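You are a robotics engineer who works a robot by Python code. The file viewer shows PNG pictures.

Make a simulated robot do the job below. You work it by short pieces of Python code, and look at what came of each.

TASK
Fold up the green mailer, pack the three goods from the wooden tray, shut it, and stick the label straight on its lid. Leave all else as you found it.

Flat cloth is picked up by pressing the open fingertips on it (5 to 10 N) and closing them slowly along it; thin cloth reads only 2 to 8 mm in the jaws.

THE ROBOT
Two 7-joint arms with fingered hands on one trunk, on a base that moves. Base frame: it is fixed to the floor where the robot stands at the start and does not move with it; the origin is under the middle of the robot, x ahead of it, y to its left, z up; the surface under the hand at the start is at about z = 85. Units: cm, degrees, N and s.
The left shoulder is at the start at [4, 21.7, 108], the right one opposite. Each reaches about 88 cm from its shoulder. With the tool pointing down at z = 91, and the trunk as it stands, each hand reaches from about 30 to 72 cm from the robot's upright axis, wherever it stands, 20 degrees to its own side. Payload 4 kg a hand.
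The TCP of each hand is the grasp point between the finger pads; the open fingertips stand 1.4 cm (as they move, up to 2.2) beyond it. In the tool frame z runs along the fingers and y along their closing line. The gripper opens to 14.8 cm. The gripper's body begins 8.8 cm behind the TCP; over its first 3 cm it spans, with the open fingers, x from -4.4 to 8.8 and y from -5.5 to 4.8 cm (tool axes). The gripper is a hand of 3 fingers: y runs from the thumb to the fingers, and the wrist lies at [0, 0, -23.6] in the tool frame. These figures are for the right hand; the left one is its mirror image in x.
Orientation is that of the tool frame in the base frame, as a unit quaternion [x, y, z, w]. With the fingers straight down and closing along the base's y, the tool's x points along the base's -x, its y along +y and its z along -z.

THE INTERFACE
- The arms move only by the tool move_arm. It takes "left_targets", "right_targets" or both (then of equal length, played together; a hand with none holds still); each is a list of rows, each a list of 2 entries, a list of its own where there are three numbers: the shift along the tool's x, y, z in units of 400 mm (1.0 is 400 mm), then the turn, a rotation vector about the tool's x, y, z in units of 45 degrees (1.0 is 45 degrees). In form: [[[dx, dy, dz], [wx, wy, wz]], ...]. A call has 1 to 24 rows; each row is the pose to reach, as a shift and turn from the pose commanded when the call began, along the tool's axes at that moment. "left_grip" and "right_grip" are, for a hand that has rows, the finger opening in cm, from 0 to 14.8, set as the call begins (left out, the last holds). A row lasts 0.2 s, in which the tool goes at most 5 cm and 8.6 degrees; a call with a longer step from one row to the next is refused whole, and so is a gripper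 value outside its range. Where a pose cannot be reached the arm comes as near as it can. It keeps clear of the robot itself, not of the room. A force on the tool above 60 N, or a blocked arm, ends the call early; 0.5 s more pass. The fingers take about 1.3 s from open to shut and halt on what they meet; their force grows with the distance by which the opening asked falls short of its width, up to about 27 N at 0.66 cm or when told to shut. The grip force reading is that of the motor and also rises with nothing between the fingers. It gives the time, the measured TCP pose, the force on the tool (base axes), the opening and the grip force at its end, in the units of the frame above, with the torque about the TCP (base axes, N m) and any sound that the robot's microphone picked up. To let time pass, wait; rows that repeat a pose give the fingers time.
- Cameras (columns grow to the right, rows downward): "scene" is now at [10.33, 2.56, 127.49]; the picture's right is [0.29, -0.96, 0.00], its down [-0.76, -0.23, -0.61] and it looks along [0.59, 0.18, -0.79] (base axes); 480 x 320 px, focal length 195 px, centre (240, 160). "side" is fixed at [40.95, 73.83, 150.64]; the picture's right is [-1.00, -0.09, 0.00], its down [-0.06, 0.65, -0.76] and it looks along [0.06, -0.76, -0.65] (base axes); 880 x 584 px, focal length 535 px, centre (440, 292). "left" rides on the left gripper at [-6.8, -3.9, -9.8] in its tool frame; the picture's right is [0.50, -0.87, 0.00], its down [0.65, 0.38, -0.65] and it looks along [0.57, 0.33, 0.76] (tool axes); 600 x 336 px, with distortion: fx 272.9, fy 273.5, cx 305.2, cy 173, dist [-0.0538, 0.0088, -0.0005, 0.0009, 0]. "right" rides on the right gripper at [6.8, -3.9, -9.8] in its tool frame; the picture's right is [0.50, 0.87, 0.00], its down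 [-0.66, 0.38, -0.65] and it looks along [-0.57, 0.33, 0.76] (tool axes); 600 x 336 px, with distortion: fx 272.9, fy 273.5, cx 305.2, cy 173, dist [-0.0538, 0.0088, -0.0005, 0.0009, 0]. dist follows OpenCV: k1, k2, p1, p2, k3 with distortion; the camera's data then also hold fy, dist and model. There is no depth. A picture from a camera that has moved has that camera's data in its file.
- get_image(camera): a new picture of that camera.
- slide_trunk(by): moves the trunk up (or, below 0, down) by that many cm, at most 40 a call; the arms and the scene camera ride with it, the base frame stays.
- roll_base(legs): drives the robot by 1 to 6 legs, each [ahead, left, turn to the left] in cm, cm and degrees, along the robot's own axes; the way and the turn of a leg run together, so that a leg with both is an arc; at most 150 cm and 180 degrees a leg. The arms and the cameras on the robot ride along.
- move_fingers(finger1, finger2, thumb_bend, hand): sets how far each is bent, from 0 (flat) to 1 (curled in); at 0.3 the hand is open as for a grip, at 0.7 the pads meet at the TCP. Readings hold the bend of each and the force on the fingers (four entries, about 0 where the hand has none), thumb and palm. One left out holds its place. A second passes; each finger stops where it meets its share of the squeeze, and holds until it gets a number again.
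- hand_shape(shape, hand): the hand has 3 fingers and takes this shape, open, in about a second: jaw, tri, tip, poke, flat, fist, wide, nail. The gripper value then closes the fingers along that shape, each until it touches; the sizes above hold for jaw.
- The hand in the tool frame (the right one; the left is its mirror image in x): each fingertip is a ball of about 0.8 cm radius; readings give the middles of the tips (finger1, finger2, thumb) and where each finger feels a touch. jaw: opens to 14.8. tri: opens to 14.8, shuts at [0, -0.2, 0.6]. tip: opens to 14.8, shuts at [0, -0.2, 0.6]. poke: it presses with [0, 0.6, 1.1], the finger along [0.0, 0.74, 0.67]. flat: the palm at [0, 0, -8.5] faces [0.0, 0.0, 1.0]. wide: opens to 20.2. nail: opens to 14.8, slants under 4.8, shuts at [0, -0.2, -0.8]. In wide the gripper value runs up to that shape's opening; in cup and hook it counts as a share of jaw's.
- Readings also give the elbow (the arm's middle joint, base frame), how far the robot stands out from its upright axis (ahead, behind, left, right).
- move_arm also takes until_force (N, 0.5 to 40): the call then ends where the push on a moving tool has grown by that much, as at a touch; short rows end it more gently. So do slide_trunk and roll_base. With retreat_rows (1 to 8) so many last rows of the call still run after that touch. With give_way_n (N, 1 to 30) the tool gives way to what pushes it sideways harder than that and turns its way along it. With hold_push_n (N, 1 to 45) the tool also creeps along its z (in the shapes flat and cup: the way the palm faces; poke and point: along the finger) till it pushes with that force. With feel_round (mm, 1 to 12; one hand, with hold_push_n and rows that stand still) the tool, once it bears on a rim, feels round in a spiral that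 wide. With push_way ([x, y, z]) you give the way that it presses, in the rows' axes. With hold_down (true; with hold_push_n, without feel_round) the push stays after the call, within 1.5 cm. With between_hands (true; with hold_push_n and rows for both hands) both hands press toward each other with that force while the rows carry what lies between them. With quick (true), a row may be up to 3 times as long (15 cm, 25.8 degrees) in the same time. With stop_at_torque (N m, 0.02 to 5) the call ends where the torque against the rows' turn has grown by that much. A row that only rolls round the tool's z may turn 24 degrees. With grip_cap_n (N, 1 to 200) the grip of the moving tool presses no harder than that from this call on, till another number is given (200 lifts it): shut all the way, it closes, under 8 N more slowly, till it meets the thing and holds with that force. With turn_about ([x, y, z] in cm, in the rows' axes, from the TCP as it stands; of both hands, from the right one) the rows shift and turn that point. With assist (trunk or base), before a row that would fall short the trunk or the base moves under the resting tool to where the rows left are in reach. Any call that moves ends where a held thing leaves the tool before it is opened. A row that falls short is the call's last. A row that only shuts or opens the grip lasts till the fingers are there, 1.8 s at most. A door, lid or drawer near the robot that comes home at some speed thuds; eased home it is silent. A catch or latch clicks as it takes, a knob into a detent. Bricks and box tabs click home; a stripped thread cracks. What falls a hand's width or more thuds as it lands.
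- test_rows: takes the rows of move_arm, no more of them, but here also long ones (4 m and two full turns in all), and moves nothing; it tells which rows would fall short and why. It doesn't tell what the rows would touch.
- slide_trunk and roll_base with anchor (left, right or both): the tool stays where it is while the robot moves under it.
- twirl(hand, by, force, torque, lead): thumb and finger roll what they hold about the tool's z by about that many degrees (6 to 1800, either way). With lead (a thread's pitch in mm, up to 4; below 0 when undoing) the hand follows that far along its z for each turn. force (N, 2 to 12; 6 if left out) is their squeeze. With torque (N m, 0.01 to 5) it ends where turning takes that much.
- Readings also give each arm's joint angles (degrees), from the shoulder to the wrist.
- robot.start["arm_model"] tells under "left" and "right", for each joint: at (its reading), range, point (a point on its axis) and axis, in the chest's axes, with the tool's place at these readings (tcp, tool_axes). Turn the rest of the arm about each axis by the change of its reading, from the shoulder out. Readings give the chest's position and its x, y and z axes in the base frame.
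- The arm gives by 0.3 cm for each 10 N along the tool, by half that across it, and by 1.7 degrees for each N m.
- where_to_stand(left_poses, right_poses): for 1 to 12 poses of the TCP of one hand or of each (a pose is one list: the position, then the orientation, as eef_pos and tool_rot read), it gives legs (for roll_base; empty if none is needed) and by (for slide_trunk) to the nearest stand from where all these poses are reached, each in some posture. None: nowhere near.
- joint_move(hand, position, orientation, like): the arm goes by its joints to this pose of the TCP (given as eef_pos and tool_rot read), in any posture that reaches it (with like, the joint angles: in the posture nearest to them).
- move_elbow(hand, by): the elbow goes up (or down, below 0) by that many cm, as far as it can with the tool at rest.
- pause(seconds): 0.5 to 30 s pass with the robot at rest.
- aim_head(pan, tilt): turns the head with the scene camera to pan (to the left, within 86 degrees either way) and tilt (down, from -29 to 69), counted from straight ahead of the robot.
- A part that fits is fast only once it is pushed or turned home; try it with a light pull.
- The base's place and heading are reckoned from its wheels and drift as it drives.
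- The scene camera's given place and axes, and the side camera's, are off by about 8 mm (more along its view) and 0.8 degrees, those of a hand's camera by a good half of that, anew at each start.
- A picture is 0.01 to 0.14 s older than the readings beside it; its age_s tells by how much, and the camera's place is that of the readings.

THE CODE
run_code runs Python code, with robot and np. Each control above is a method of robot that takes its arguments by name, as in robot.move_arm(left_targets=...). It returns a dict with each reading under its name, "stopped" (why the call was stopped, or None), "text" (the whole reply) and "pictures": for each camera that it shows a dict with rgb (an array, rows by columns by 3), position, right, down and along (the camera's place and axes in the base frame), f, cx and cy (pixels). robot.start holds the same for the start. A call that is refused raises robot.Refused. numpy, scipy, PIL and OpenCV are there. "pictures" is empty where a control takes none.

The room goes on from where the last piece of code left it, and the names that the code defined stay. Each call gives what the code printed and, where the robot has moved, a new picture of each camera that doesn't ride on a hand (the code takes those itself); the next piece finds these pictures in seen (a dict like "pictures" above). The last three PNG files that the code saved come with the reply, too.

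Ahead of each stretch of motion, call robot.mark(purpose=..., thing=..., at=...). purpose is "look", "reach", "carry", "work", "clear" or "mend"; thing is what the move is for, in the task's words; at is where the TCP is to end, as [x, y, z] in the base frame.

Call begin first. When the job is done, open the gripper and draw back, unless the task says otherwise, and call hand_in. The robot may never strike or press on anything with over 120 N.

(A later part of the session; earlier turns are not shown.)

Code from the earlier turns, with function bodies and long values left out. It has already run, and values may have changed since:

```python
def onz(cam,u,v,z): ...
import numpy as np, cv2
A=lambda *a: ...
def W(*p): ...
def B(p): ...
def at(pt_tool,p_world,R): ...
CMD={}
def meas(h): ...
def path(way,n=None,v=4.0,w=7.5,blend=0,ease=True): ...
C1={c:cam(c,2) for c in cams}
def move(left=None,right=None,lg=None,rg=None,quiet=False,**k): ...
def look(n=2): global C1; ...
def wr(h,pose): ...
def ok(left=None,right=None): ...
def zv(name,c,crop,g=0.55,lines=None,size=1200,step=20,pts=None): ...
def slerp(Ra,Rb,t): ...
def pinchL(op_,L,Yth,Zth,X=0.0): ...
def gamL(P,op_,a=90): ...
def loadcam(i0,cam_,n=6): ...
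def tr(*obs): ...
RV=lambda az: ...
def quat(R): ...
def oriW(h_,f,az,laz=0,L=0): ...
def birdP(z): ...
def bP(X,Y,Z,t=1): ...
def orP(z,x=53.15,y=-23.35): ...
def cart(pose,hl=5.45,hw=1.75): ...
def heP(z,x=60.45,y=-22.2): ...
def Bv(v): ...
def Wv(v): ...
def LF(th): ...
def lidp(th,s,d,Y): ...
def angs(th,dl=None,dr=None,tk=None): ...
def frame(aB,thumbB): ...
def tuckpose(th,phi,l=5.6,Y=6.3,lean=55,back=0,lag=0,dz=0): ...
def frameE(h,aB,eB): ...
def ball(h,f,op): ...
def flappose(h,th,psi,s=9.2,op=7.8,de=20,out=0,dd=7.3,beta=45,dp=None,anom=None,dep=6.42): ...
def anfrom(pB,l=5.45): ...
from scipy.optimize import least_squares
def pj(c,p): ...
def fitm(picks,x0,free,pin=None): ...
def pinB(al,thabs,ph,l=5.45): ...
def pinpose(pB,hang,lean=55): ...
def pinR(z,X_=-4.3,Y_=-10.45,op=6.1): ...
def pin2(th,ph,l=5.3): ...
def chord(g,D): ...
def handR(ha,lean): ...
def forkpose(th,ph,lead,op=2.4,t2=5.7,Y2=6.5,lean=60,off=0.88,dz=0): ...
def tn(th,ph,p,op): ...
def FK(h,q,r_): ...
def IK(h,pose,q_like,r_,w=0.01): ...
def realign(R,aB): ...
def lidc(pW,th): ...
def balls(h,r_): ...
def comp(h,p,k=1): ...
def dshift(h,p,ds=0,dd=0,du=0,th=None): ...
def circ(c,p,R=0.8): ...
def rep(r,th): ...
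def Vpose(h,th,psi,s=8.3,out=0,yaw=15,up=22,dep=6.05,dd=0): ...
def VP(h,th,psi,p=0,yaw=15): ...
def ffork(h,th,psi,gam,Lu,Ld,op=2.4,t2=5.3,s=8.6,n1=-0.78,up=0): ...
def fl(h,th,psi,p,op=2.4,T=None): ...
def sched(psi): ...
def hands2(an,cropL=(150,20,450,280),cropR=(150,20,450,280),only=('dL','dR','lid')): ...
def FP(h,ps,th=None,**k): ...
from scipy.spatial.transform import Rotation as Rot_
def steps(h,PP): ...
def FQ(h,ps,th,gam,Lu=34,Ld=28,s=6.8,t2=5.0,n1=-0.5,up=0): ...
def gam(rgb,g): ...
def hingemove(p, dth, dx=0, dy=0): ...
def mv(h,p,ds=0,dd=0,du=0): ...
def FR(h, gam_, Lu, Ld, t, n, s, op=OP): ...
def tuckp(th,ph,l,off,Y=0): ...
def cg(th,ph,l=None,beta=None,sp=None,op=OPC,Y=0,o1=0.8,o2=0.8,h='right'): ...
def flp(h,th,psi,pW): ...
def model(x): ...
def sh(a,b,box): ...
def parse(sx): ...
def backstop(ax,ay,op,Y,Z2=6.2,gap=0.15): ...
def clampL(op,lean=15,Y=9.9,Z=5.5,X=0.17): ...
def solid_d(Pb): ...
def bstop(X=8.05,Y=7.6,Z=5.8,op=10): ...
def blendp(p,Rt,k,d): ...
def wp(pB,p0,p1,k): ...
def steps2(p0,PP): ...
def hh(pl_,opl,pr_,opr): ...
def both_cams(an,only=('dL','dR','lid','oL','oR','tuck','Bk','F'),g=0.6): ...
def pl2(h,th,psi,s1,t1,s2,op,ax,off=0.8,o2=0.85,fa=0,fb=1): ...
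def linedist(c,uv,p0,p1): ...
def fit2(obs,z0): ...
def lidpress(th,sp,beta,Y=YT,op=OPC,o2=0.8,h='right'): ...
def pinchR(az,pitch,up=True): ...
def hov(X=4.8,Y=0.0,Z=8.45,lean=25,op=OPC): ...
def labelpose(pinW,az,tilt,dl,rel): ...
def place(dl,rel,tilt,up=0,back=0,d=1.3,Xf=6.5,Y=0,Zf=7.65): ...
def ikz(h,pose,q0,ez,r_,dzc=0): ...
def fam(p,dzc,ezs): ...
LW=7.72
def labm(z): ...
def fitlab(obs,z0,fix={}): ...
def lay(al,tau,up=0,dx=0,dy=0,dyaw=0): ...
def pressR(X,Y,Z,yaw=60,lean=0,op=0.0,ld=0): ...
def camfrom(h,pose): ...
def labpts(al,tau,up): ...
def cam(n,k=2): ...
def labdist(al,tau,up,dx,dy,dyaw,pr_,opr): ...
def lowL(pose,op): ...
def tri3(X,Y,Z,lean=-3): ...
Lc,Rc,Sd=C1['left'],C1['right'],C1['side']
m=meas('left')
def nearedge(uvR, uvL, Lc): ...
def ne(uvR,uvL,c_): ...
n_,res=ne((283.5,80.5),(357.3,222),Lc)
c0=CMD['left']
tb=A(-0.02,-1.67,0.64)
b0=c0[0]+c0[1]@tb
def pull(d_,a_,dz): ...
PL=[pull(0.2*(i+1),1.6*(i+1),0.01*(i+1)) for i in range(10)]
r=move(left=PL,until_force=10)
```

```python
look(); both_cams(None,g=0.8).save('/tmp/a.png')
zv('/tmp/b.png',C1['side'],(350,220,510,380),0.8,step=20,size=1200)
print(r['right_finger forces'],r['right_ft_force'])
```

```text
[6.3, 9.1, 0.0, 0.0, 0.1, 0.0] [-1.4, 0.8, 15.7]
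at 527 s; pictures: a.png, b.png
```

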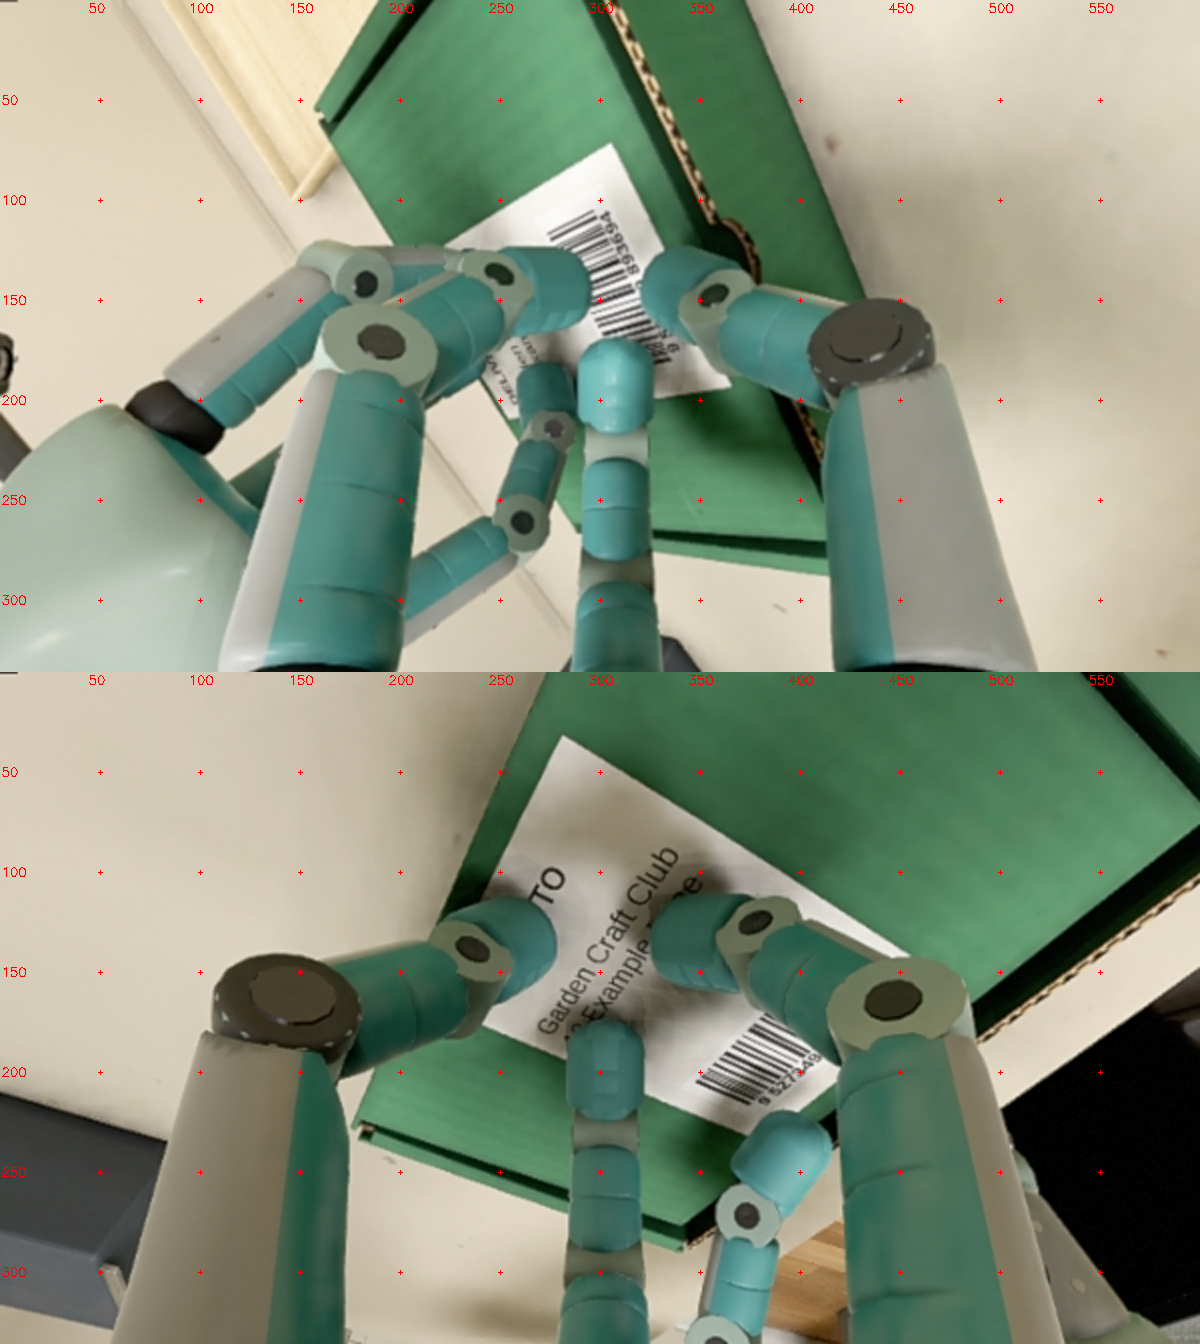

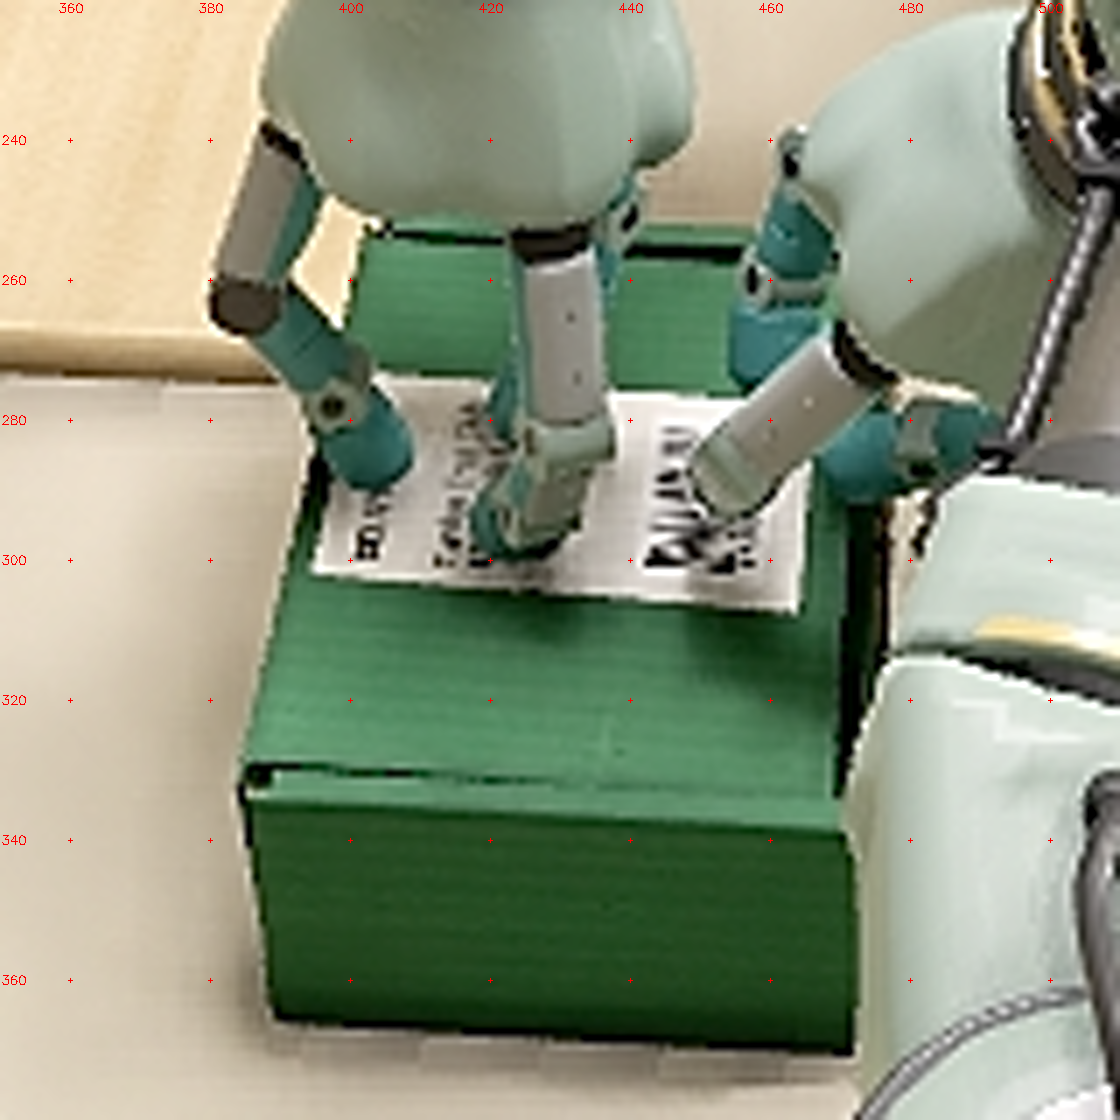

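```python
mR=meas('right'); CMD['right']=(mR[0]-A(0,0,0.45),CMD['right'][1])
cR=CMD['right']; cL=CMD['left']
print([B(b_).round(2).tolist() for b_ in balls('right',r)])
mid=A(0,-0.5,0.87); pm=cR[0]+cR[1]@mid
def rock(a_,dz=0,dx=0): return at(mid,pm+Wv(A(dx,0,dz)),Rot_.from_rotvec(Wv(A(0,1,0))*np.radians(a_)).as_matrix()@cR[1])
PR=[rock(2.5),rock(5),rock(7.5),rock(8),rock(8),rock(7,0.9),rock(4,1.9,-1.0),rock(0,2.1,-3.2),rock(-2.5,1.6,-4.7),rock(-3,1.0,-5.0)]
for p_ in PR: print([B(p_[0]+p_[1]@ball('right',f_,2.6)).round(2).tolist() for f_ in (0,2)])
pend=(W(-4,22,19),lay(0,50,dyaw=-15)[1])
pmid=(W(-5.5,14,18),slerp(cL[1],pend[1],0.65))
PL=path([cL,(cL[0]+Wv(A(-1.0,0.6,3.2)),cL[1]),pmid],n=10,blend=1)
print(steps('left',PL),ok(left=PL,right=PR))
print([round(wr('left',p_),1) for p_ in PL+[pend]],[hh(a_,1.7,b_,2.6) for a_,b_ in zip(PL,PR)],[lowL(p_,1.7)[0] for p_ in PL[:3]])
q=r['left_joint angles']
for p_ in (PL[3],PL[-1],pend): print(ikz('left',p_,q,106,r))
```

```text
[[1.77, -1.42, 8.11], [1.65, 2.2, 8.09], [4.87, 0.21, 8.19]]
[[1.71, -1.5, 7.67], [4.86, 0.31, 7.69]]
[[1.71, -1.5, 7.74], [4.86, 0.31, 7.62]]
[[1.72, -1.5, 7.81], [4.86, 0.31, 7.55]]
[[1.72, -1.5, 7.82], [4.86, 0.31, 7.54]]
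[[1.72, -1.5, 7.82], [4.86, 0.31, 7.54]]
[[1.71, -1.5, 8.7], [4.86, 0.31, 8.47]]
[[0.71, -1.5, 9.61], [3.86, 0.31, 9.55]]
[[-1.49, -1.5, 9.71], [1.66, 0.31, 9.86]]
[[-2.98, -1.5, 9.14], [0.16, 0.31, 9.43]]
[[-3.28, -1.5, 8.52], [-0.14, 0.31, 8.85]]
[(1.03, 0.0), (1.88, 0.1), (1.81, 1.4), (1.88, 1.7), (1.88, 1.7), (1.88, 1.7), (1.88, 1.7), (1.88, 1.7), (1.88, 1.7), (1.03, 0.9)] OK
[np.float64(36.9), np.float64(36.7), np.float64(36.0), np.float64(35.3), np.float64(34.7), np.float64(34.2), np.float64(33.8), np.float64(33.6), np.float64(33.5), np.float64(33.5), np.float64(35.3)] [2.4, 3.2, 3.6, 3.7, 4.2, 4.6, 4.1, 4.0, 5.2, 6.1] [1.44, 3.19, 4.18]
(array([  87.  ,   22.99,  -59.25,  125.89,  114.64, -120.67,  130.23]), 3.986458576629111e-14, 18.112362011827827, array([ 34.95,  42.43, 106.  ]))
(array([  85.63,   41.29,  -50.22,  129.9 ,  118.32, -110.99,  105.36]), 2.410457008310112e-13, 14.099741147906627, array([ 29.35,  52.92, 106.  ]))
(array([ 84.07,  57.43, -49.59, 125.93, 119.02, -95.44,  76.  ]), 1.957691969132831e-14, 18.065639760040995, array([ 22.02,  60.13, 106.  ]))
at 527 s; pictures: scene, side
```

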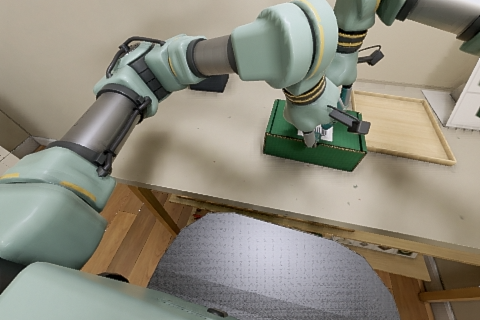

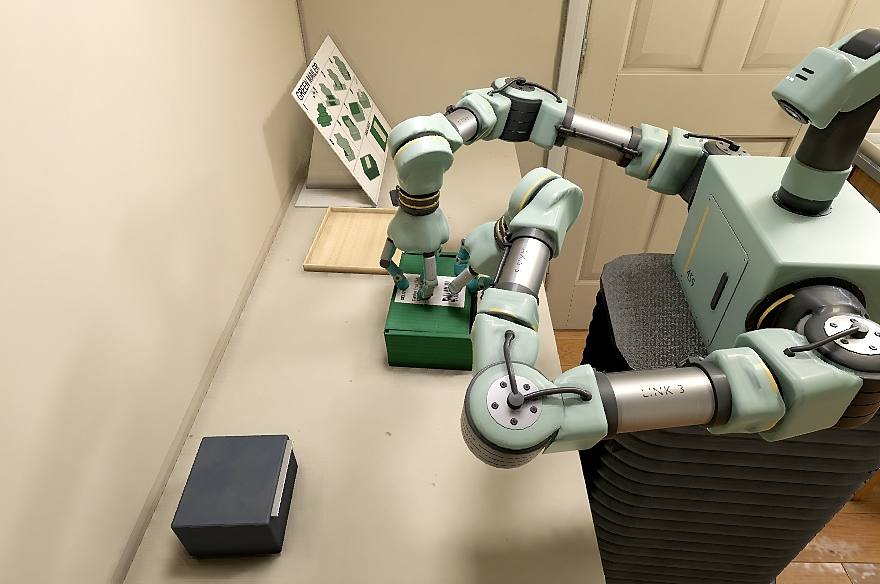

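```python
PL=path([cL,(cL[0]+Wv(A(-1.0,0.6,3.2)),cL[1]),pmid],n=7,blend=1)
PR=[rock(a_) for a_ in (1.2,2.8,4.4,6,7.4,8.4,9)]
print(steps('left',PL),ok(left=PL,right=PR))
robot.mark(purpose='work',thing='label',at=PR[-1][0].round(1).tolist())
r=move(left=PL,right=PR)
print(r['right_finger forces'],r['right_ft_force'],r.get('right_touch'))
look(); both_cams(None,g=0.8).save('/tmp/a.png')
zv('/tmp/b.png',C1['side'],(350,220,510,380),0.8,step=20,size=1200)
```

```text
[(1.54, 0.0), (2.59, 1.0), (2.8, 2.6), (2.8, 2.6), (2.8, 2.6), (2.8, 2.6), (1.54, 1.4)] OK
t 529.9 stopped: None
  left tcpB [-5.51 13.89 18.1 ] F_B [ 0.5  0.4 -0.1] open 1.66 gf 0.0 ff [0.0, 0.0, 0.0, 0.0, 0.0, 0.1] q [86.7, 40.1, -49.4, 130.3, 120.5, -113.6, 108.4]
     tipsB [[-5.09, 12.38, 18.51], [-4.16, 14.66, 17.66], [-6.51, 13.81, 16.73]]
  right tcpB [3.04 0.31 9.25] F_B [ 0.3 -0.7 18. ] open 2.52 gf 0.0 ff [0.1, 0.1, 0.0, 0.0, 16.9, 0.1] q [104.0, 12.0, -91.8, 71.1, -114.7, 121.0, 18.2]
     tipsB [[1.89, -1.52, 8.81], [1.89, 2.2, 8.78], [5.0, 0.34, 8.52]]
  + right_touch : [None, None, [0.0, -2.12, 1.52]]
  + left joints allow a turn about the tool's z of : [310.0, -70.0]
  + right joints allow a turn about the tool's z of : [180.0, -190.0]
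  + stops so far : 1
   left err [-0.01 -0.11  0.1 ] 0.4 elbow [30.27, 52.89, 106.08]
   right err [ 0.18 -0.    0.65] 1.4 elbow [35.51, -17.47, 114.4]
[0.1, 0.1, 0.0, 0.0, 16.9, 0.1] [0.3, -0.7, 18.0] [None, None, [0.0, -2.12, 1.52]]
at 530 s; pictures: scene, side, a.png, b.png
```

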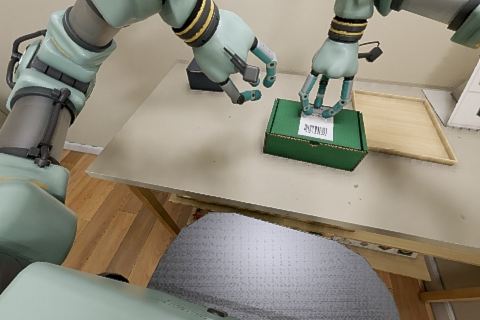

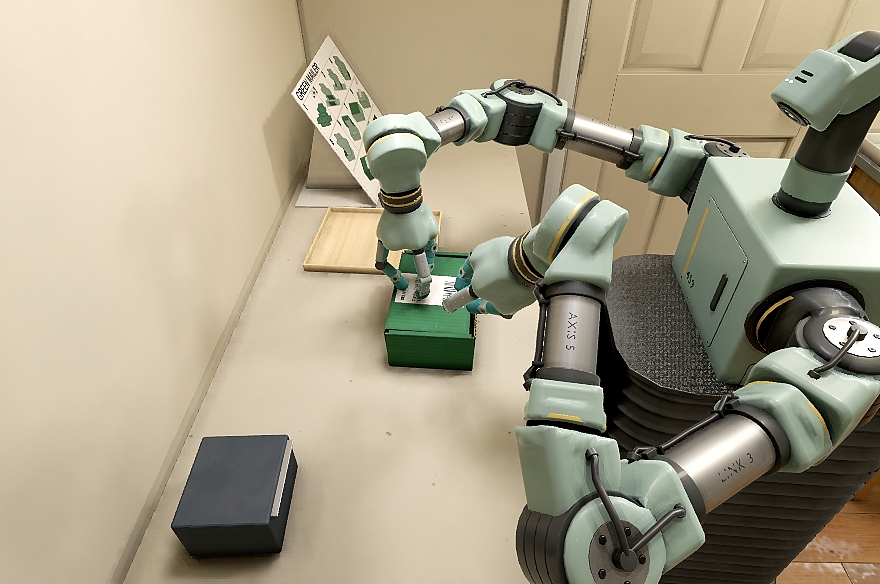

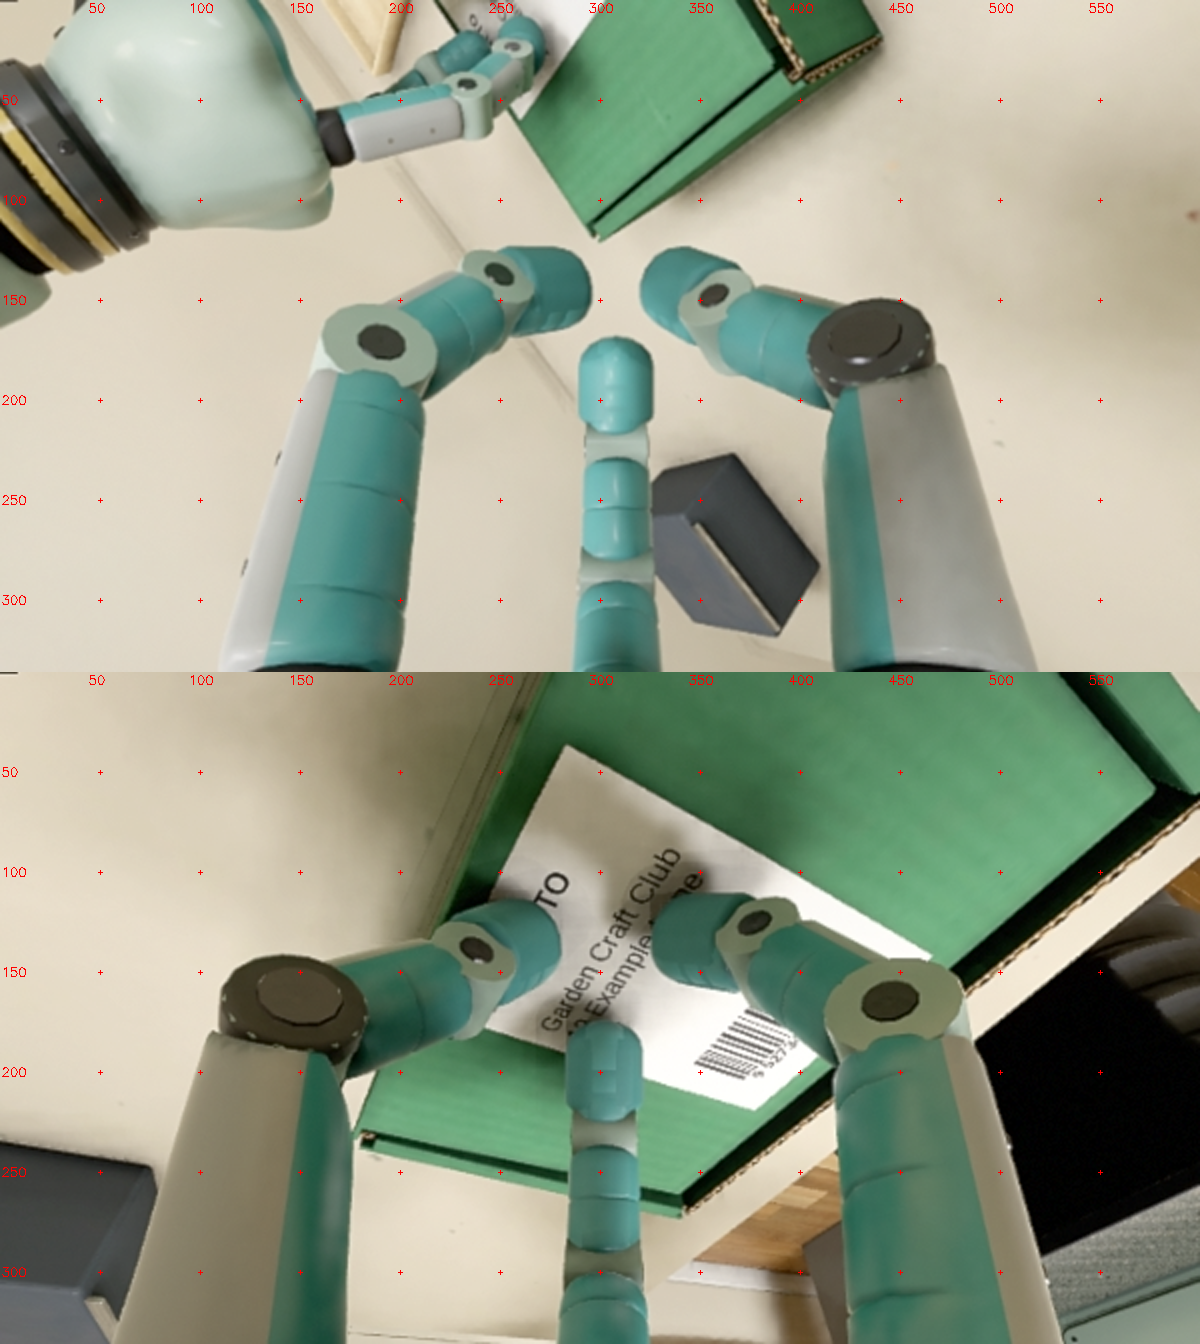

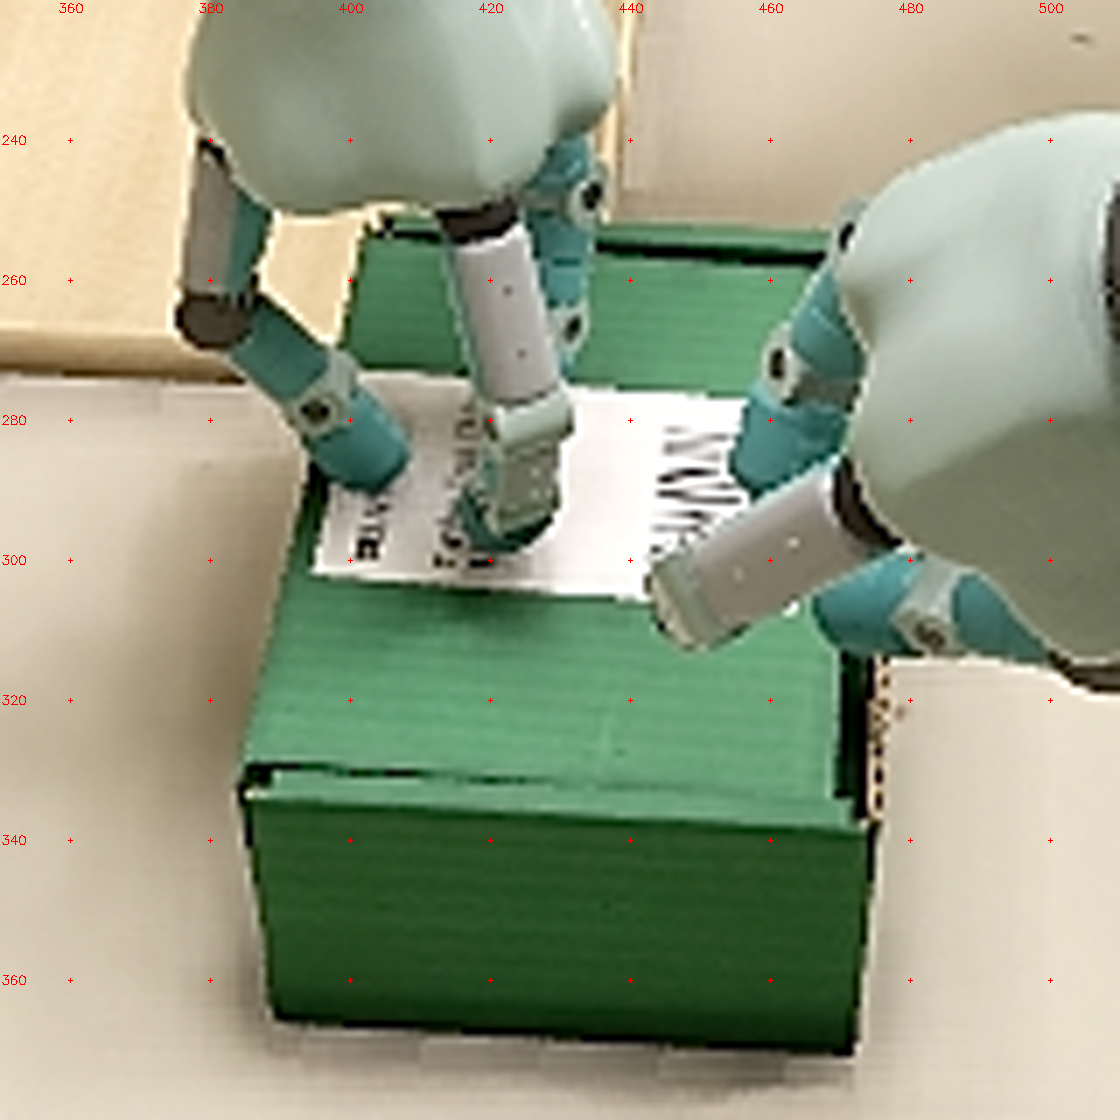

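```python
cR=CMD['right']; print(cR[0]-meas('right')[0])
pp=A(0,1.05,0.87)
def pairp(X,Z,lean): return at(pp,W(X,0.1,Z),pressR(0,0,0,60,lean,0,0)[1])
PR=[(cR[0]+A(0,0,1.1),cR[1]),pairp(0.9,9.9,3.5),pairp(-1.3,9.9,-0.5),pairp(-3.0,9.3,-4.5),pairp(-3.4,8.5,-6),pairp(-3.4,8.0,-6),pairp(-3.42,7.65,-6),pairp(-3.43,7.4,-6),pairp(-3.43,7.3,-6)]
print(steps('right',PR),ok(right=PR),hh(CMD['left'],1.7,PR[-1],2.6))
robot.mark(purpose='work',thing='label',at=PR[-1][0].round(1).tolist())
r=move(right=PR)
print(r['right_finger forces'],r['right_ft_force'],r.get('right_touch'),[B(b_).round(2).tolist() for b_ in balls('right',r)])
look(); both_cams(None,g=0.8).save('/tmp/a.png')
```

```text
[-0.18  0.   -0.65]
[(1.1, 0.0), (1.34, 2.7), (2.26, 4.0), (1.84, 4.0), (0.88, 1.5), (0.5, 0.0), (0.35, 0.0), (0.25, 0.0), (0.1, 0.0)] OK 6.4
t 531.9 stopped: None
  right tcpB [-2.51 -0.07  8.8 ] F_B [-2.21 -0.78 16.4 ] open 2.64 gf 0.1 ff [9.7, 7.2, 0.0, 0.1, 0.0, 0.1] q [103.1, 19.5, -86.8, 99.3, -121.4, 115.9, 41.1]
     tipsB [[-3.43, -1.93, 8.17], [-3.4, 1.79, 8.21], [-0.37, -0.05, 8.37]]
  + right_touch : [[1.44, 1.23, 1.42], [-1.5, 1.25, 1.38], None]
  + right joints allow a turn about the tool's z of : [160.0, -220.0]
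  + stops so far : 1
   right err [-0.03 -0.17  0.53] 0.3 elbow [34.69, -21.96, 114.5]
[9.7, 7.2, 0.0, 0.1, 0.0, 0.1] [-2.2, -0.8, 16.4] [[1.44, 1.23, 1.42], [-1.5, 1.25, 1.38], None] [[-3.4, -1.93, 7.91], [-3.37, 1.79, 7.95], [-0.34, -0.05, 8.1]]
at 532 s; pictures: scene, side, a.png
```

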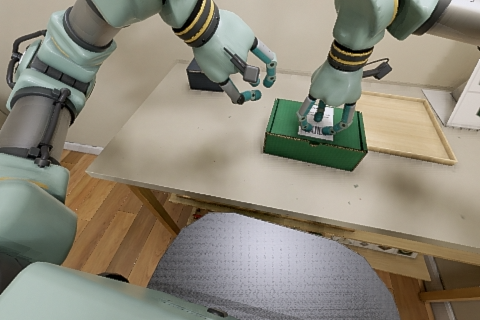

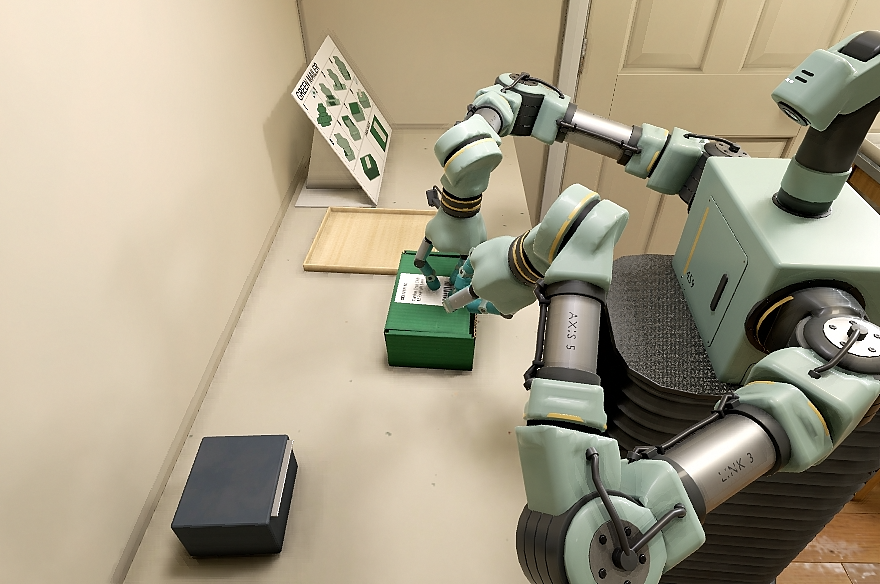

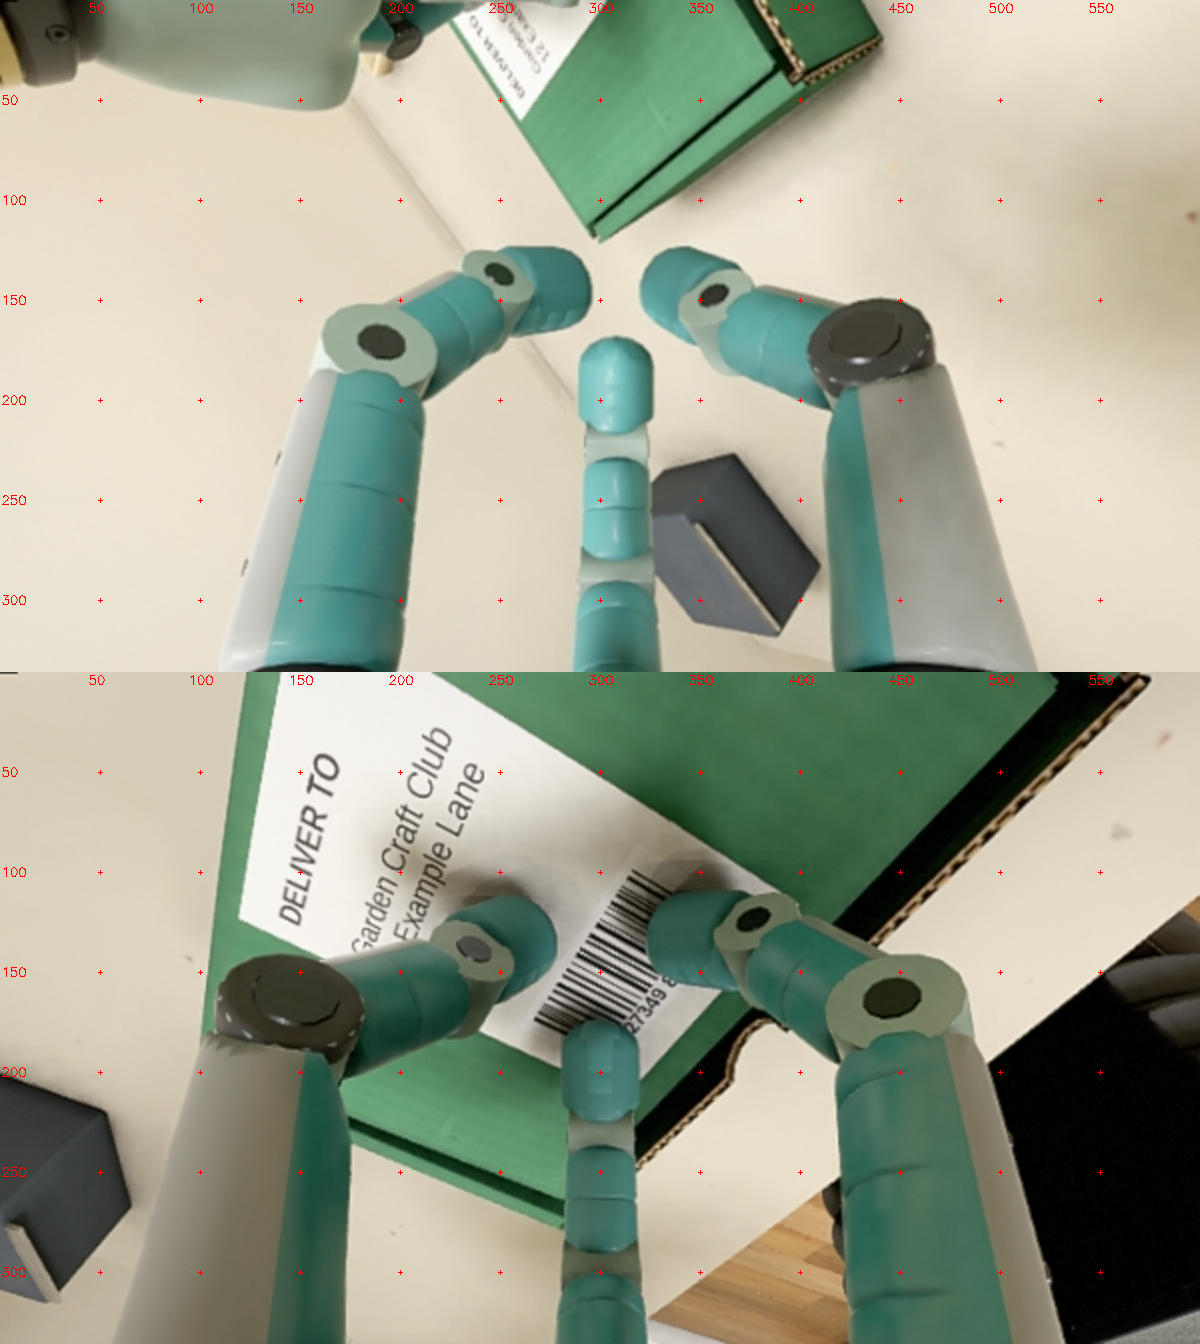

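```python
cR=CMD['right']; cL=CMD['left']
P1=[(cR[0]+A(0,0,1.0),cR[1]),(cR[0]+A(0,-0.1,2.6),cR[1]),(cR[0]+A(0,-0.6,4.2),cR[1])]
rend=(W(-3,-17,22),pressR(0,0,0,45,0,0,0)[1])
PR=path([P1[-1],(W(-2.6,-5,17),slerp(cR[1],rend[1],0.35)),rend],n=8,blend=1)
PL=path([cL,pend],n=8,blend=0)
print([round(wr('right',p_),1) for p_ in PR[::2]],ikz('right',rend,r['right_joint angles'],114,r),ikz('left',pend,r['left_joint angles'],106,r))
print(ok(right=P1+PR),ok(left=PL))
print([round(float(min(B(p_[0]+p_[1]@ball('right',f_,9))[2] for f_ in range(3))),1) for p_ in PR],[round(float(min(B(p_[0]+p_[1]@ball('left',f_,9))[2] for f_ in range(3))),1) for p_ in PL],[hh(a_,9,b_,9) for a_,b_ in zip(PL,PR)])
```

```text
[np.float64(48.2), np.float64(48.9), np.float64(49.4), np.float64(50.3)] (array([ 106.02,   34.74,  -68.49,   88.14, -165.86,  180.  ,  -15.76]), 0.5610295087543682, -15.995017714782477, array([ 30.12, -31.21, 115.71])) (array([ 84.89,  57.35, -50.11, 125.75, 119.34, -95.45,  76.18]), 5.574363289609999e-11, 18.25336568073857, array([ 22.09,  60.16, 106.  ]))
OK OK
[12.4, 14.4, 16.2, 17.3, 18.3, 19.4, 20.5, 21.1] [14.3, 14.4, 14.5, 14.6, 14.7, 14.8, 14.9, 14.9] [4.7, 7.0, 10.0, 13.5, 17.1, 20.7, 24.4, 26.4]
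at 532 s; pictures: scene, side
```

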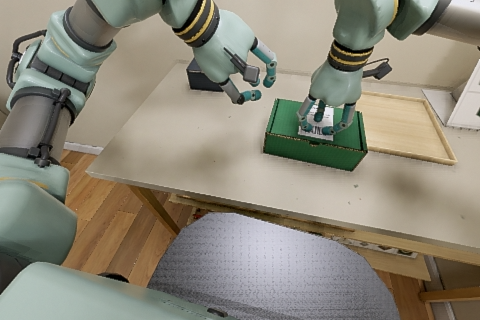

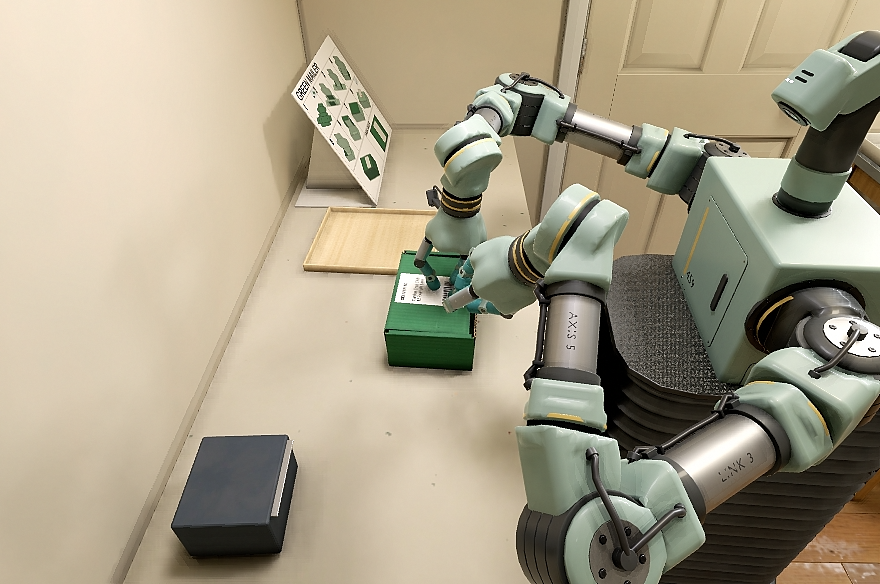

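```python
for (X_,Y_,Z_) in ((-3,-16,19),(-4,-15,20)):
  for lean_,ld_ in ((20,-90),(25,-130),(30,180),(30,-150)):
    R_=pressR(0,0,0,50,lean_,0,ld_)[1]; pe_=(W(X_,Y_,Z_),R_)
    q=r['right_joint angles']
    for p_ in path([P1[-1],pe_],n=4,blend=0): q,e_,mg,el=ikz('right',p_,q,114,r)
    print((X_,Y_,Z_),lean_,ld_,q.round(),round(e_,2),round(mg,1),el.round(),round(wr('right',pe_),1),(pe_[0]+R_@A(0,0,-23.6)).round())
```

```text
(-3, -16, 19) 20 -90 [ 105.   45.  -76.   92. -107.  122.   21.] 0.0 41.6 [ 27. -37. 114.] 49.3 [ 45. -19. 126.]
(-3, -16, 19) 25 -130 [ 107.   52.  -76.  108. -108.  106.   36.] 0.0 36.2 [ 24. -40. 114.] 43.1 [ 38. -19. 125.]
(-3, -16, 19) 30 180 [ 105.   45.  -70.  121. -141.  129.   37.] 0.0 23.0 [ 27. -36. 114.] 37.4 [ 33. -11. 124.]
(-3, -16, 19) 30 -150 [ 108.   53.  -76.  117. -117.  103.   44.] 0.0 26.7 [ 23. -40. 114.] 39.1 [ 34. -17. 124.]
(-4, -15, 20) 20 -90 [ 105.   45.  -73.   94. -108.  125.   23.] 0.0 39.2 [ 27. -36. 114.] 48.6 [ 44. -18. 127.]
(-4, -15, 20) 25 -130 [ 107.   51.  -73.  109. -110.  109.   38.] 0.0 34.8 [ 24. -39. 114.] 42.6 [ 37. -18. 126.]
(-4, -15, 20) 30 180 [ 104.   43.  -66.  122. -144.  135.   35.] 0.0 19.8 [ 28. -35. 114.] 37.1 [ 32. -10. 125.]
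(-4, -15, 20) 30 -150 [ 107.   52.  -72.  118. -119.  108.   45.] 0.0 25.6 [ 24. -40. 114.] 38.6 [ 33. -16. 125.]
at 532 s; pictures: none, as the robot has not moved
```

```python
rend=(W(-3.5,-17,19.5),pressR(0,0,0,50,25,0,-130)[1])
PR=path([P1[-1],(W(-2.6,-5,16.5),slerp(cR[1],rend[1],0.3)),rend],n=7,blend=1)
PL=path([cL,pend],n=7,blend=0)
print(ok(right=P1+PR),ok(left=PL))
robot.mark(purpose='clear',thing='label',at=rend[0].round(1).tolist())
r=move(right=P1,quiet=True)
print(r['stopped'],r['right_ft_force'],r['right_finger forces'])
if r['stopped'] is None:
    r=move(left=PL,right=PR,lg=10,rg=10)
look(4); both_cams(None,g=0.8).save('/tmp/a.png')
zv('/tmp/b.png',C1['side'],(350,220,510,380),0.9,step=20,size=1200)
zv('/tmp/c.png',C1['scene'],(240,70,400,190),0.9,step=20,size=1200)
```

```text
OK OK
None [1.0, 0.6, 1.2] [0.0, 0.0, 0.0, 0.0, 0.0, 0.1]
t 536.3 stopped: None
  left tcpB [-4.19 22.03 19.23] F_B [-0.4 -0.7 -0.1] open 9.86 gf 0.0 ff [0.1, 0.0, 0.1, 0.0, 0.0, 0.1] q [75.8, 51.2, -35.2, 127.1, 123.9, -110.5, 84.5]
     tipsB [[-3.98, 16.95, 22.03], [0.51, 25.38, 19.38], [-8.17, 22.87, 15.03]]
  right tcpB [ -3.3  -17.09  19.57] F_B [ 0.2 -0.4  0.3] open 9.79 gf 0.0 ff [0.1, 0.0, 0.0, 0.0, 0.0, 0.0] q [103.7, 53.7, -69.8, 109.4, -111.3, 111.1, 33.8]
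     tipsB [[-6.46, -20.88, 16.59], [-5.27, -11.7, 20.35], [2.37, -18.14, 20.29]]
  + left joints allow a turn about the tool's z of : [290.0, -100.0]
  + right joints allow a turn about the tool's z of : [170.0, -210.0]
  + stops so far : 1
   left err [-0.19  0.03  0.23] 0.3 elbow [24.7, 58.38, 102.31]
   right err [ 0.2  -0.09  0.07] 0.2 elbow [23.44, -40.13, 113.03]
at 536 s; pictures: scene, side, a.png, b.png, c.png
```

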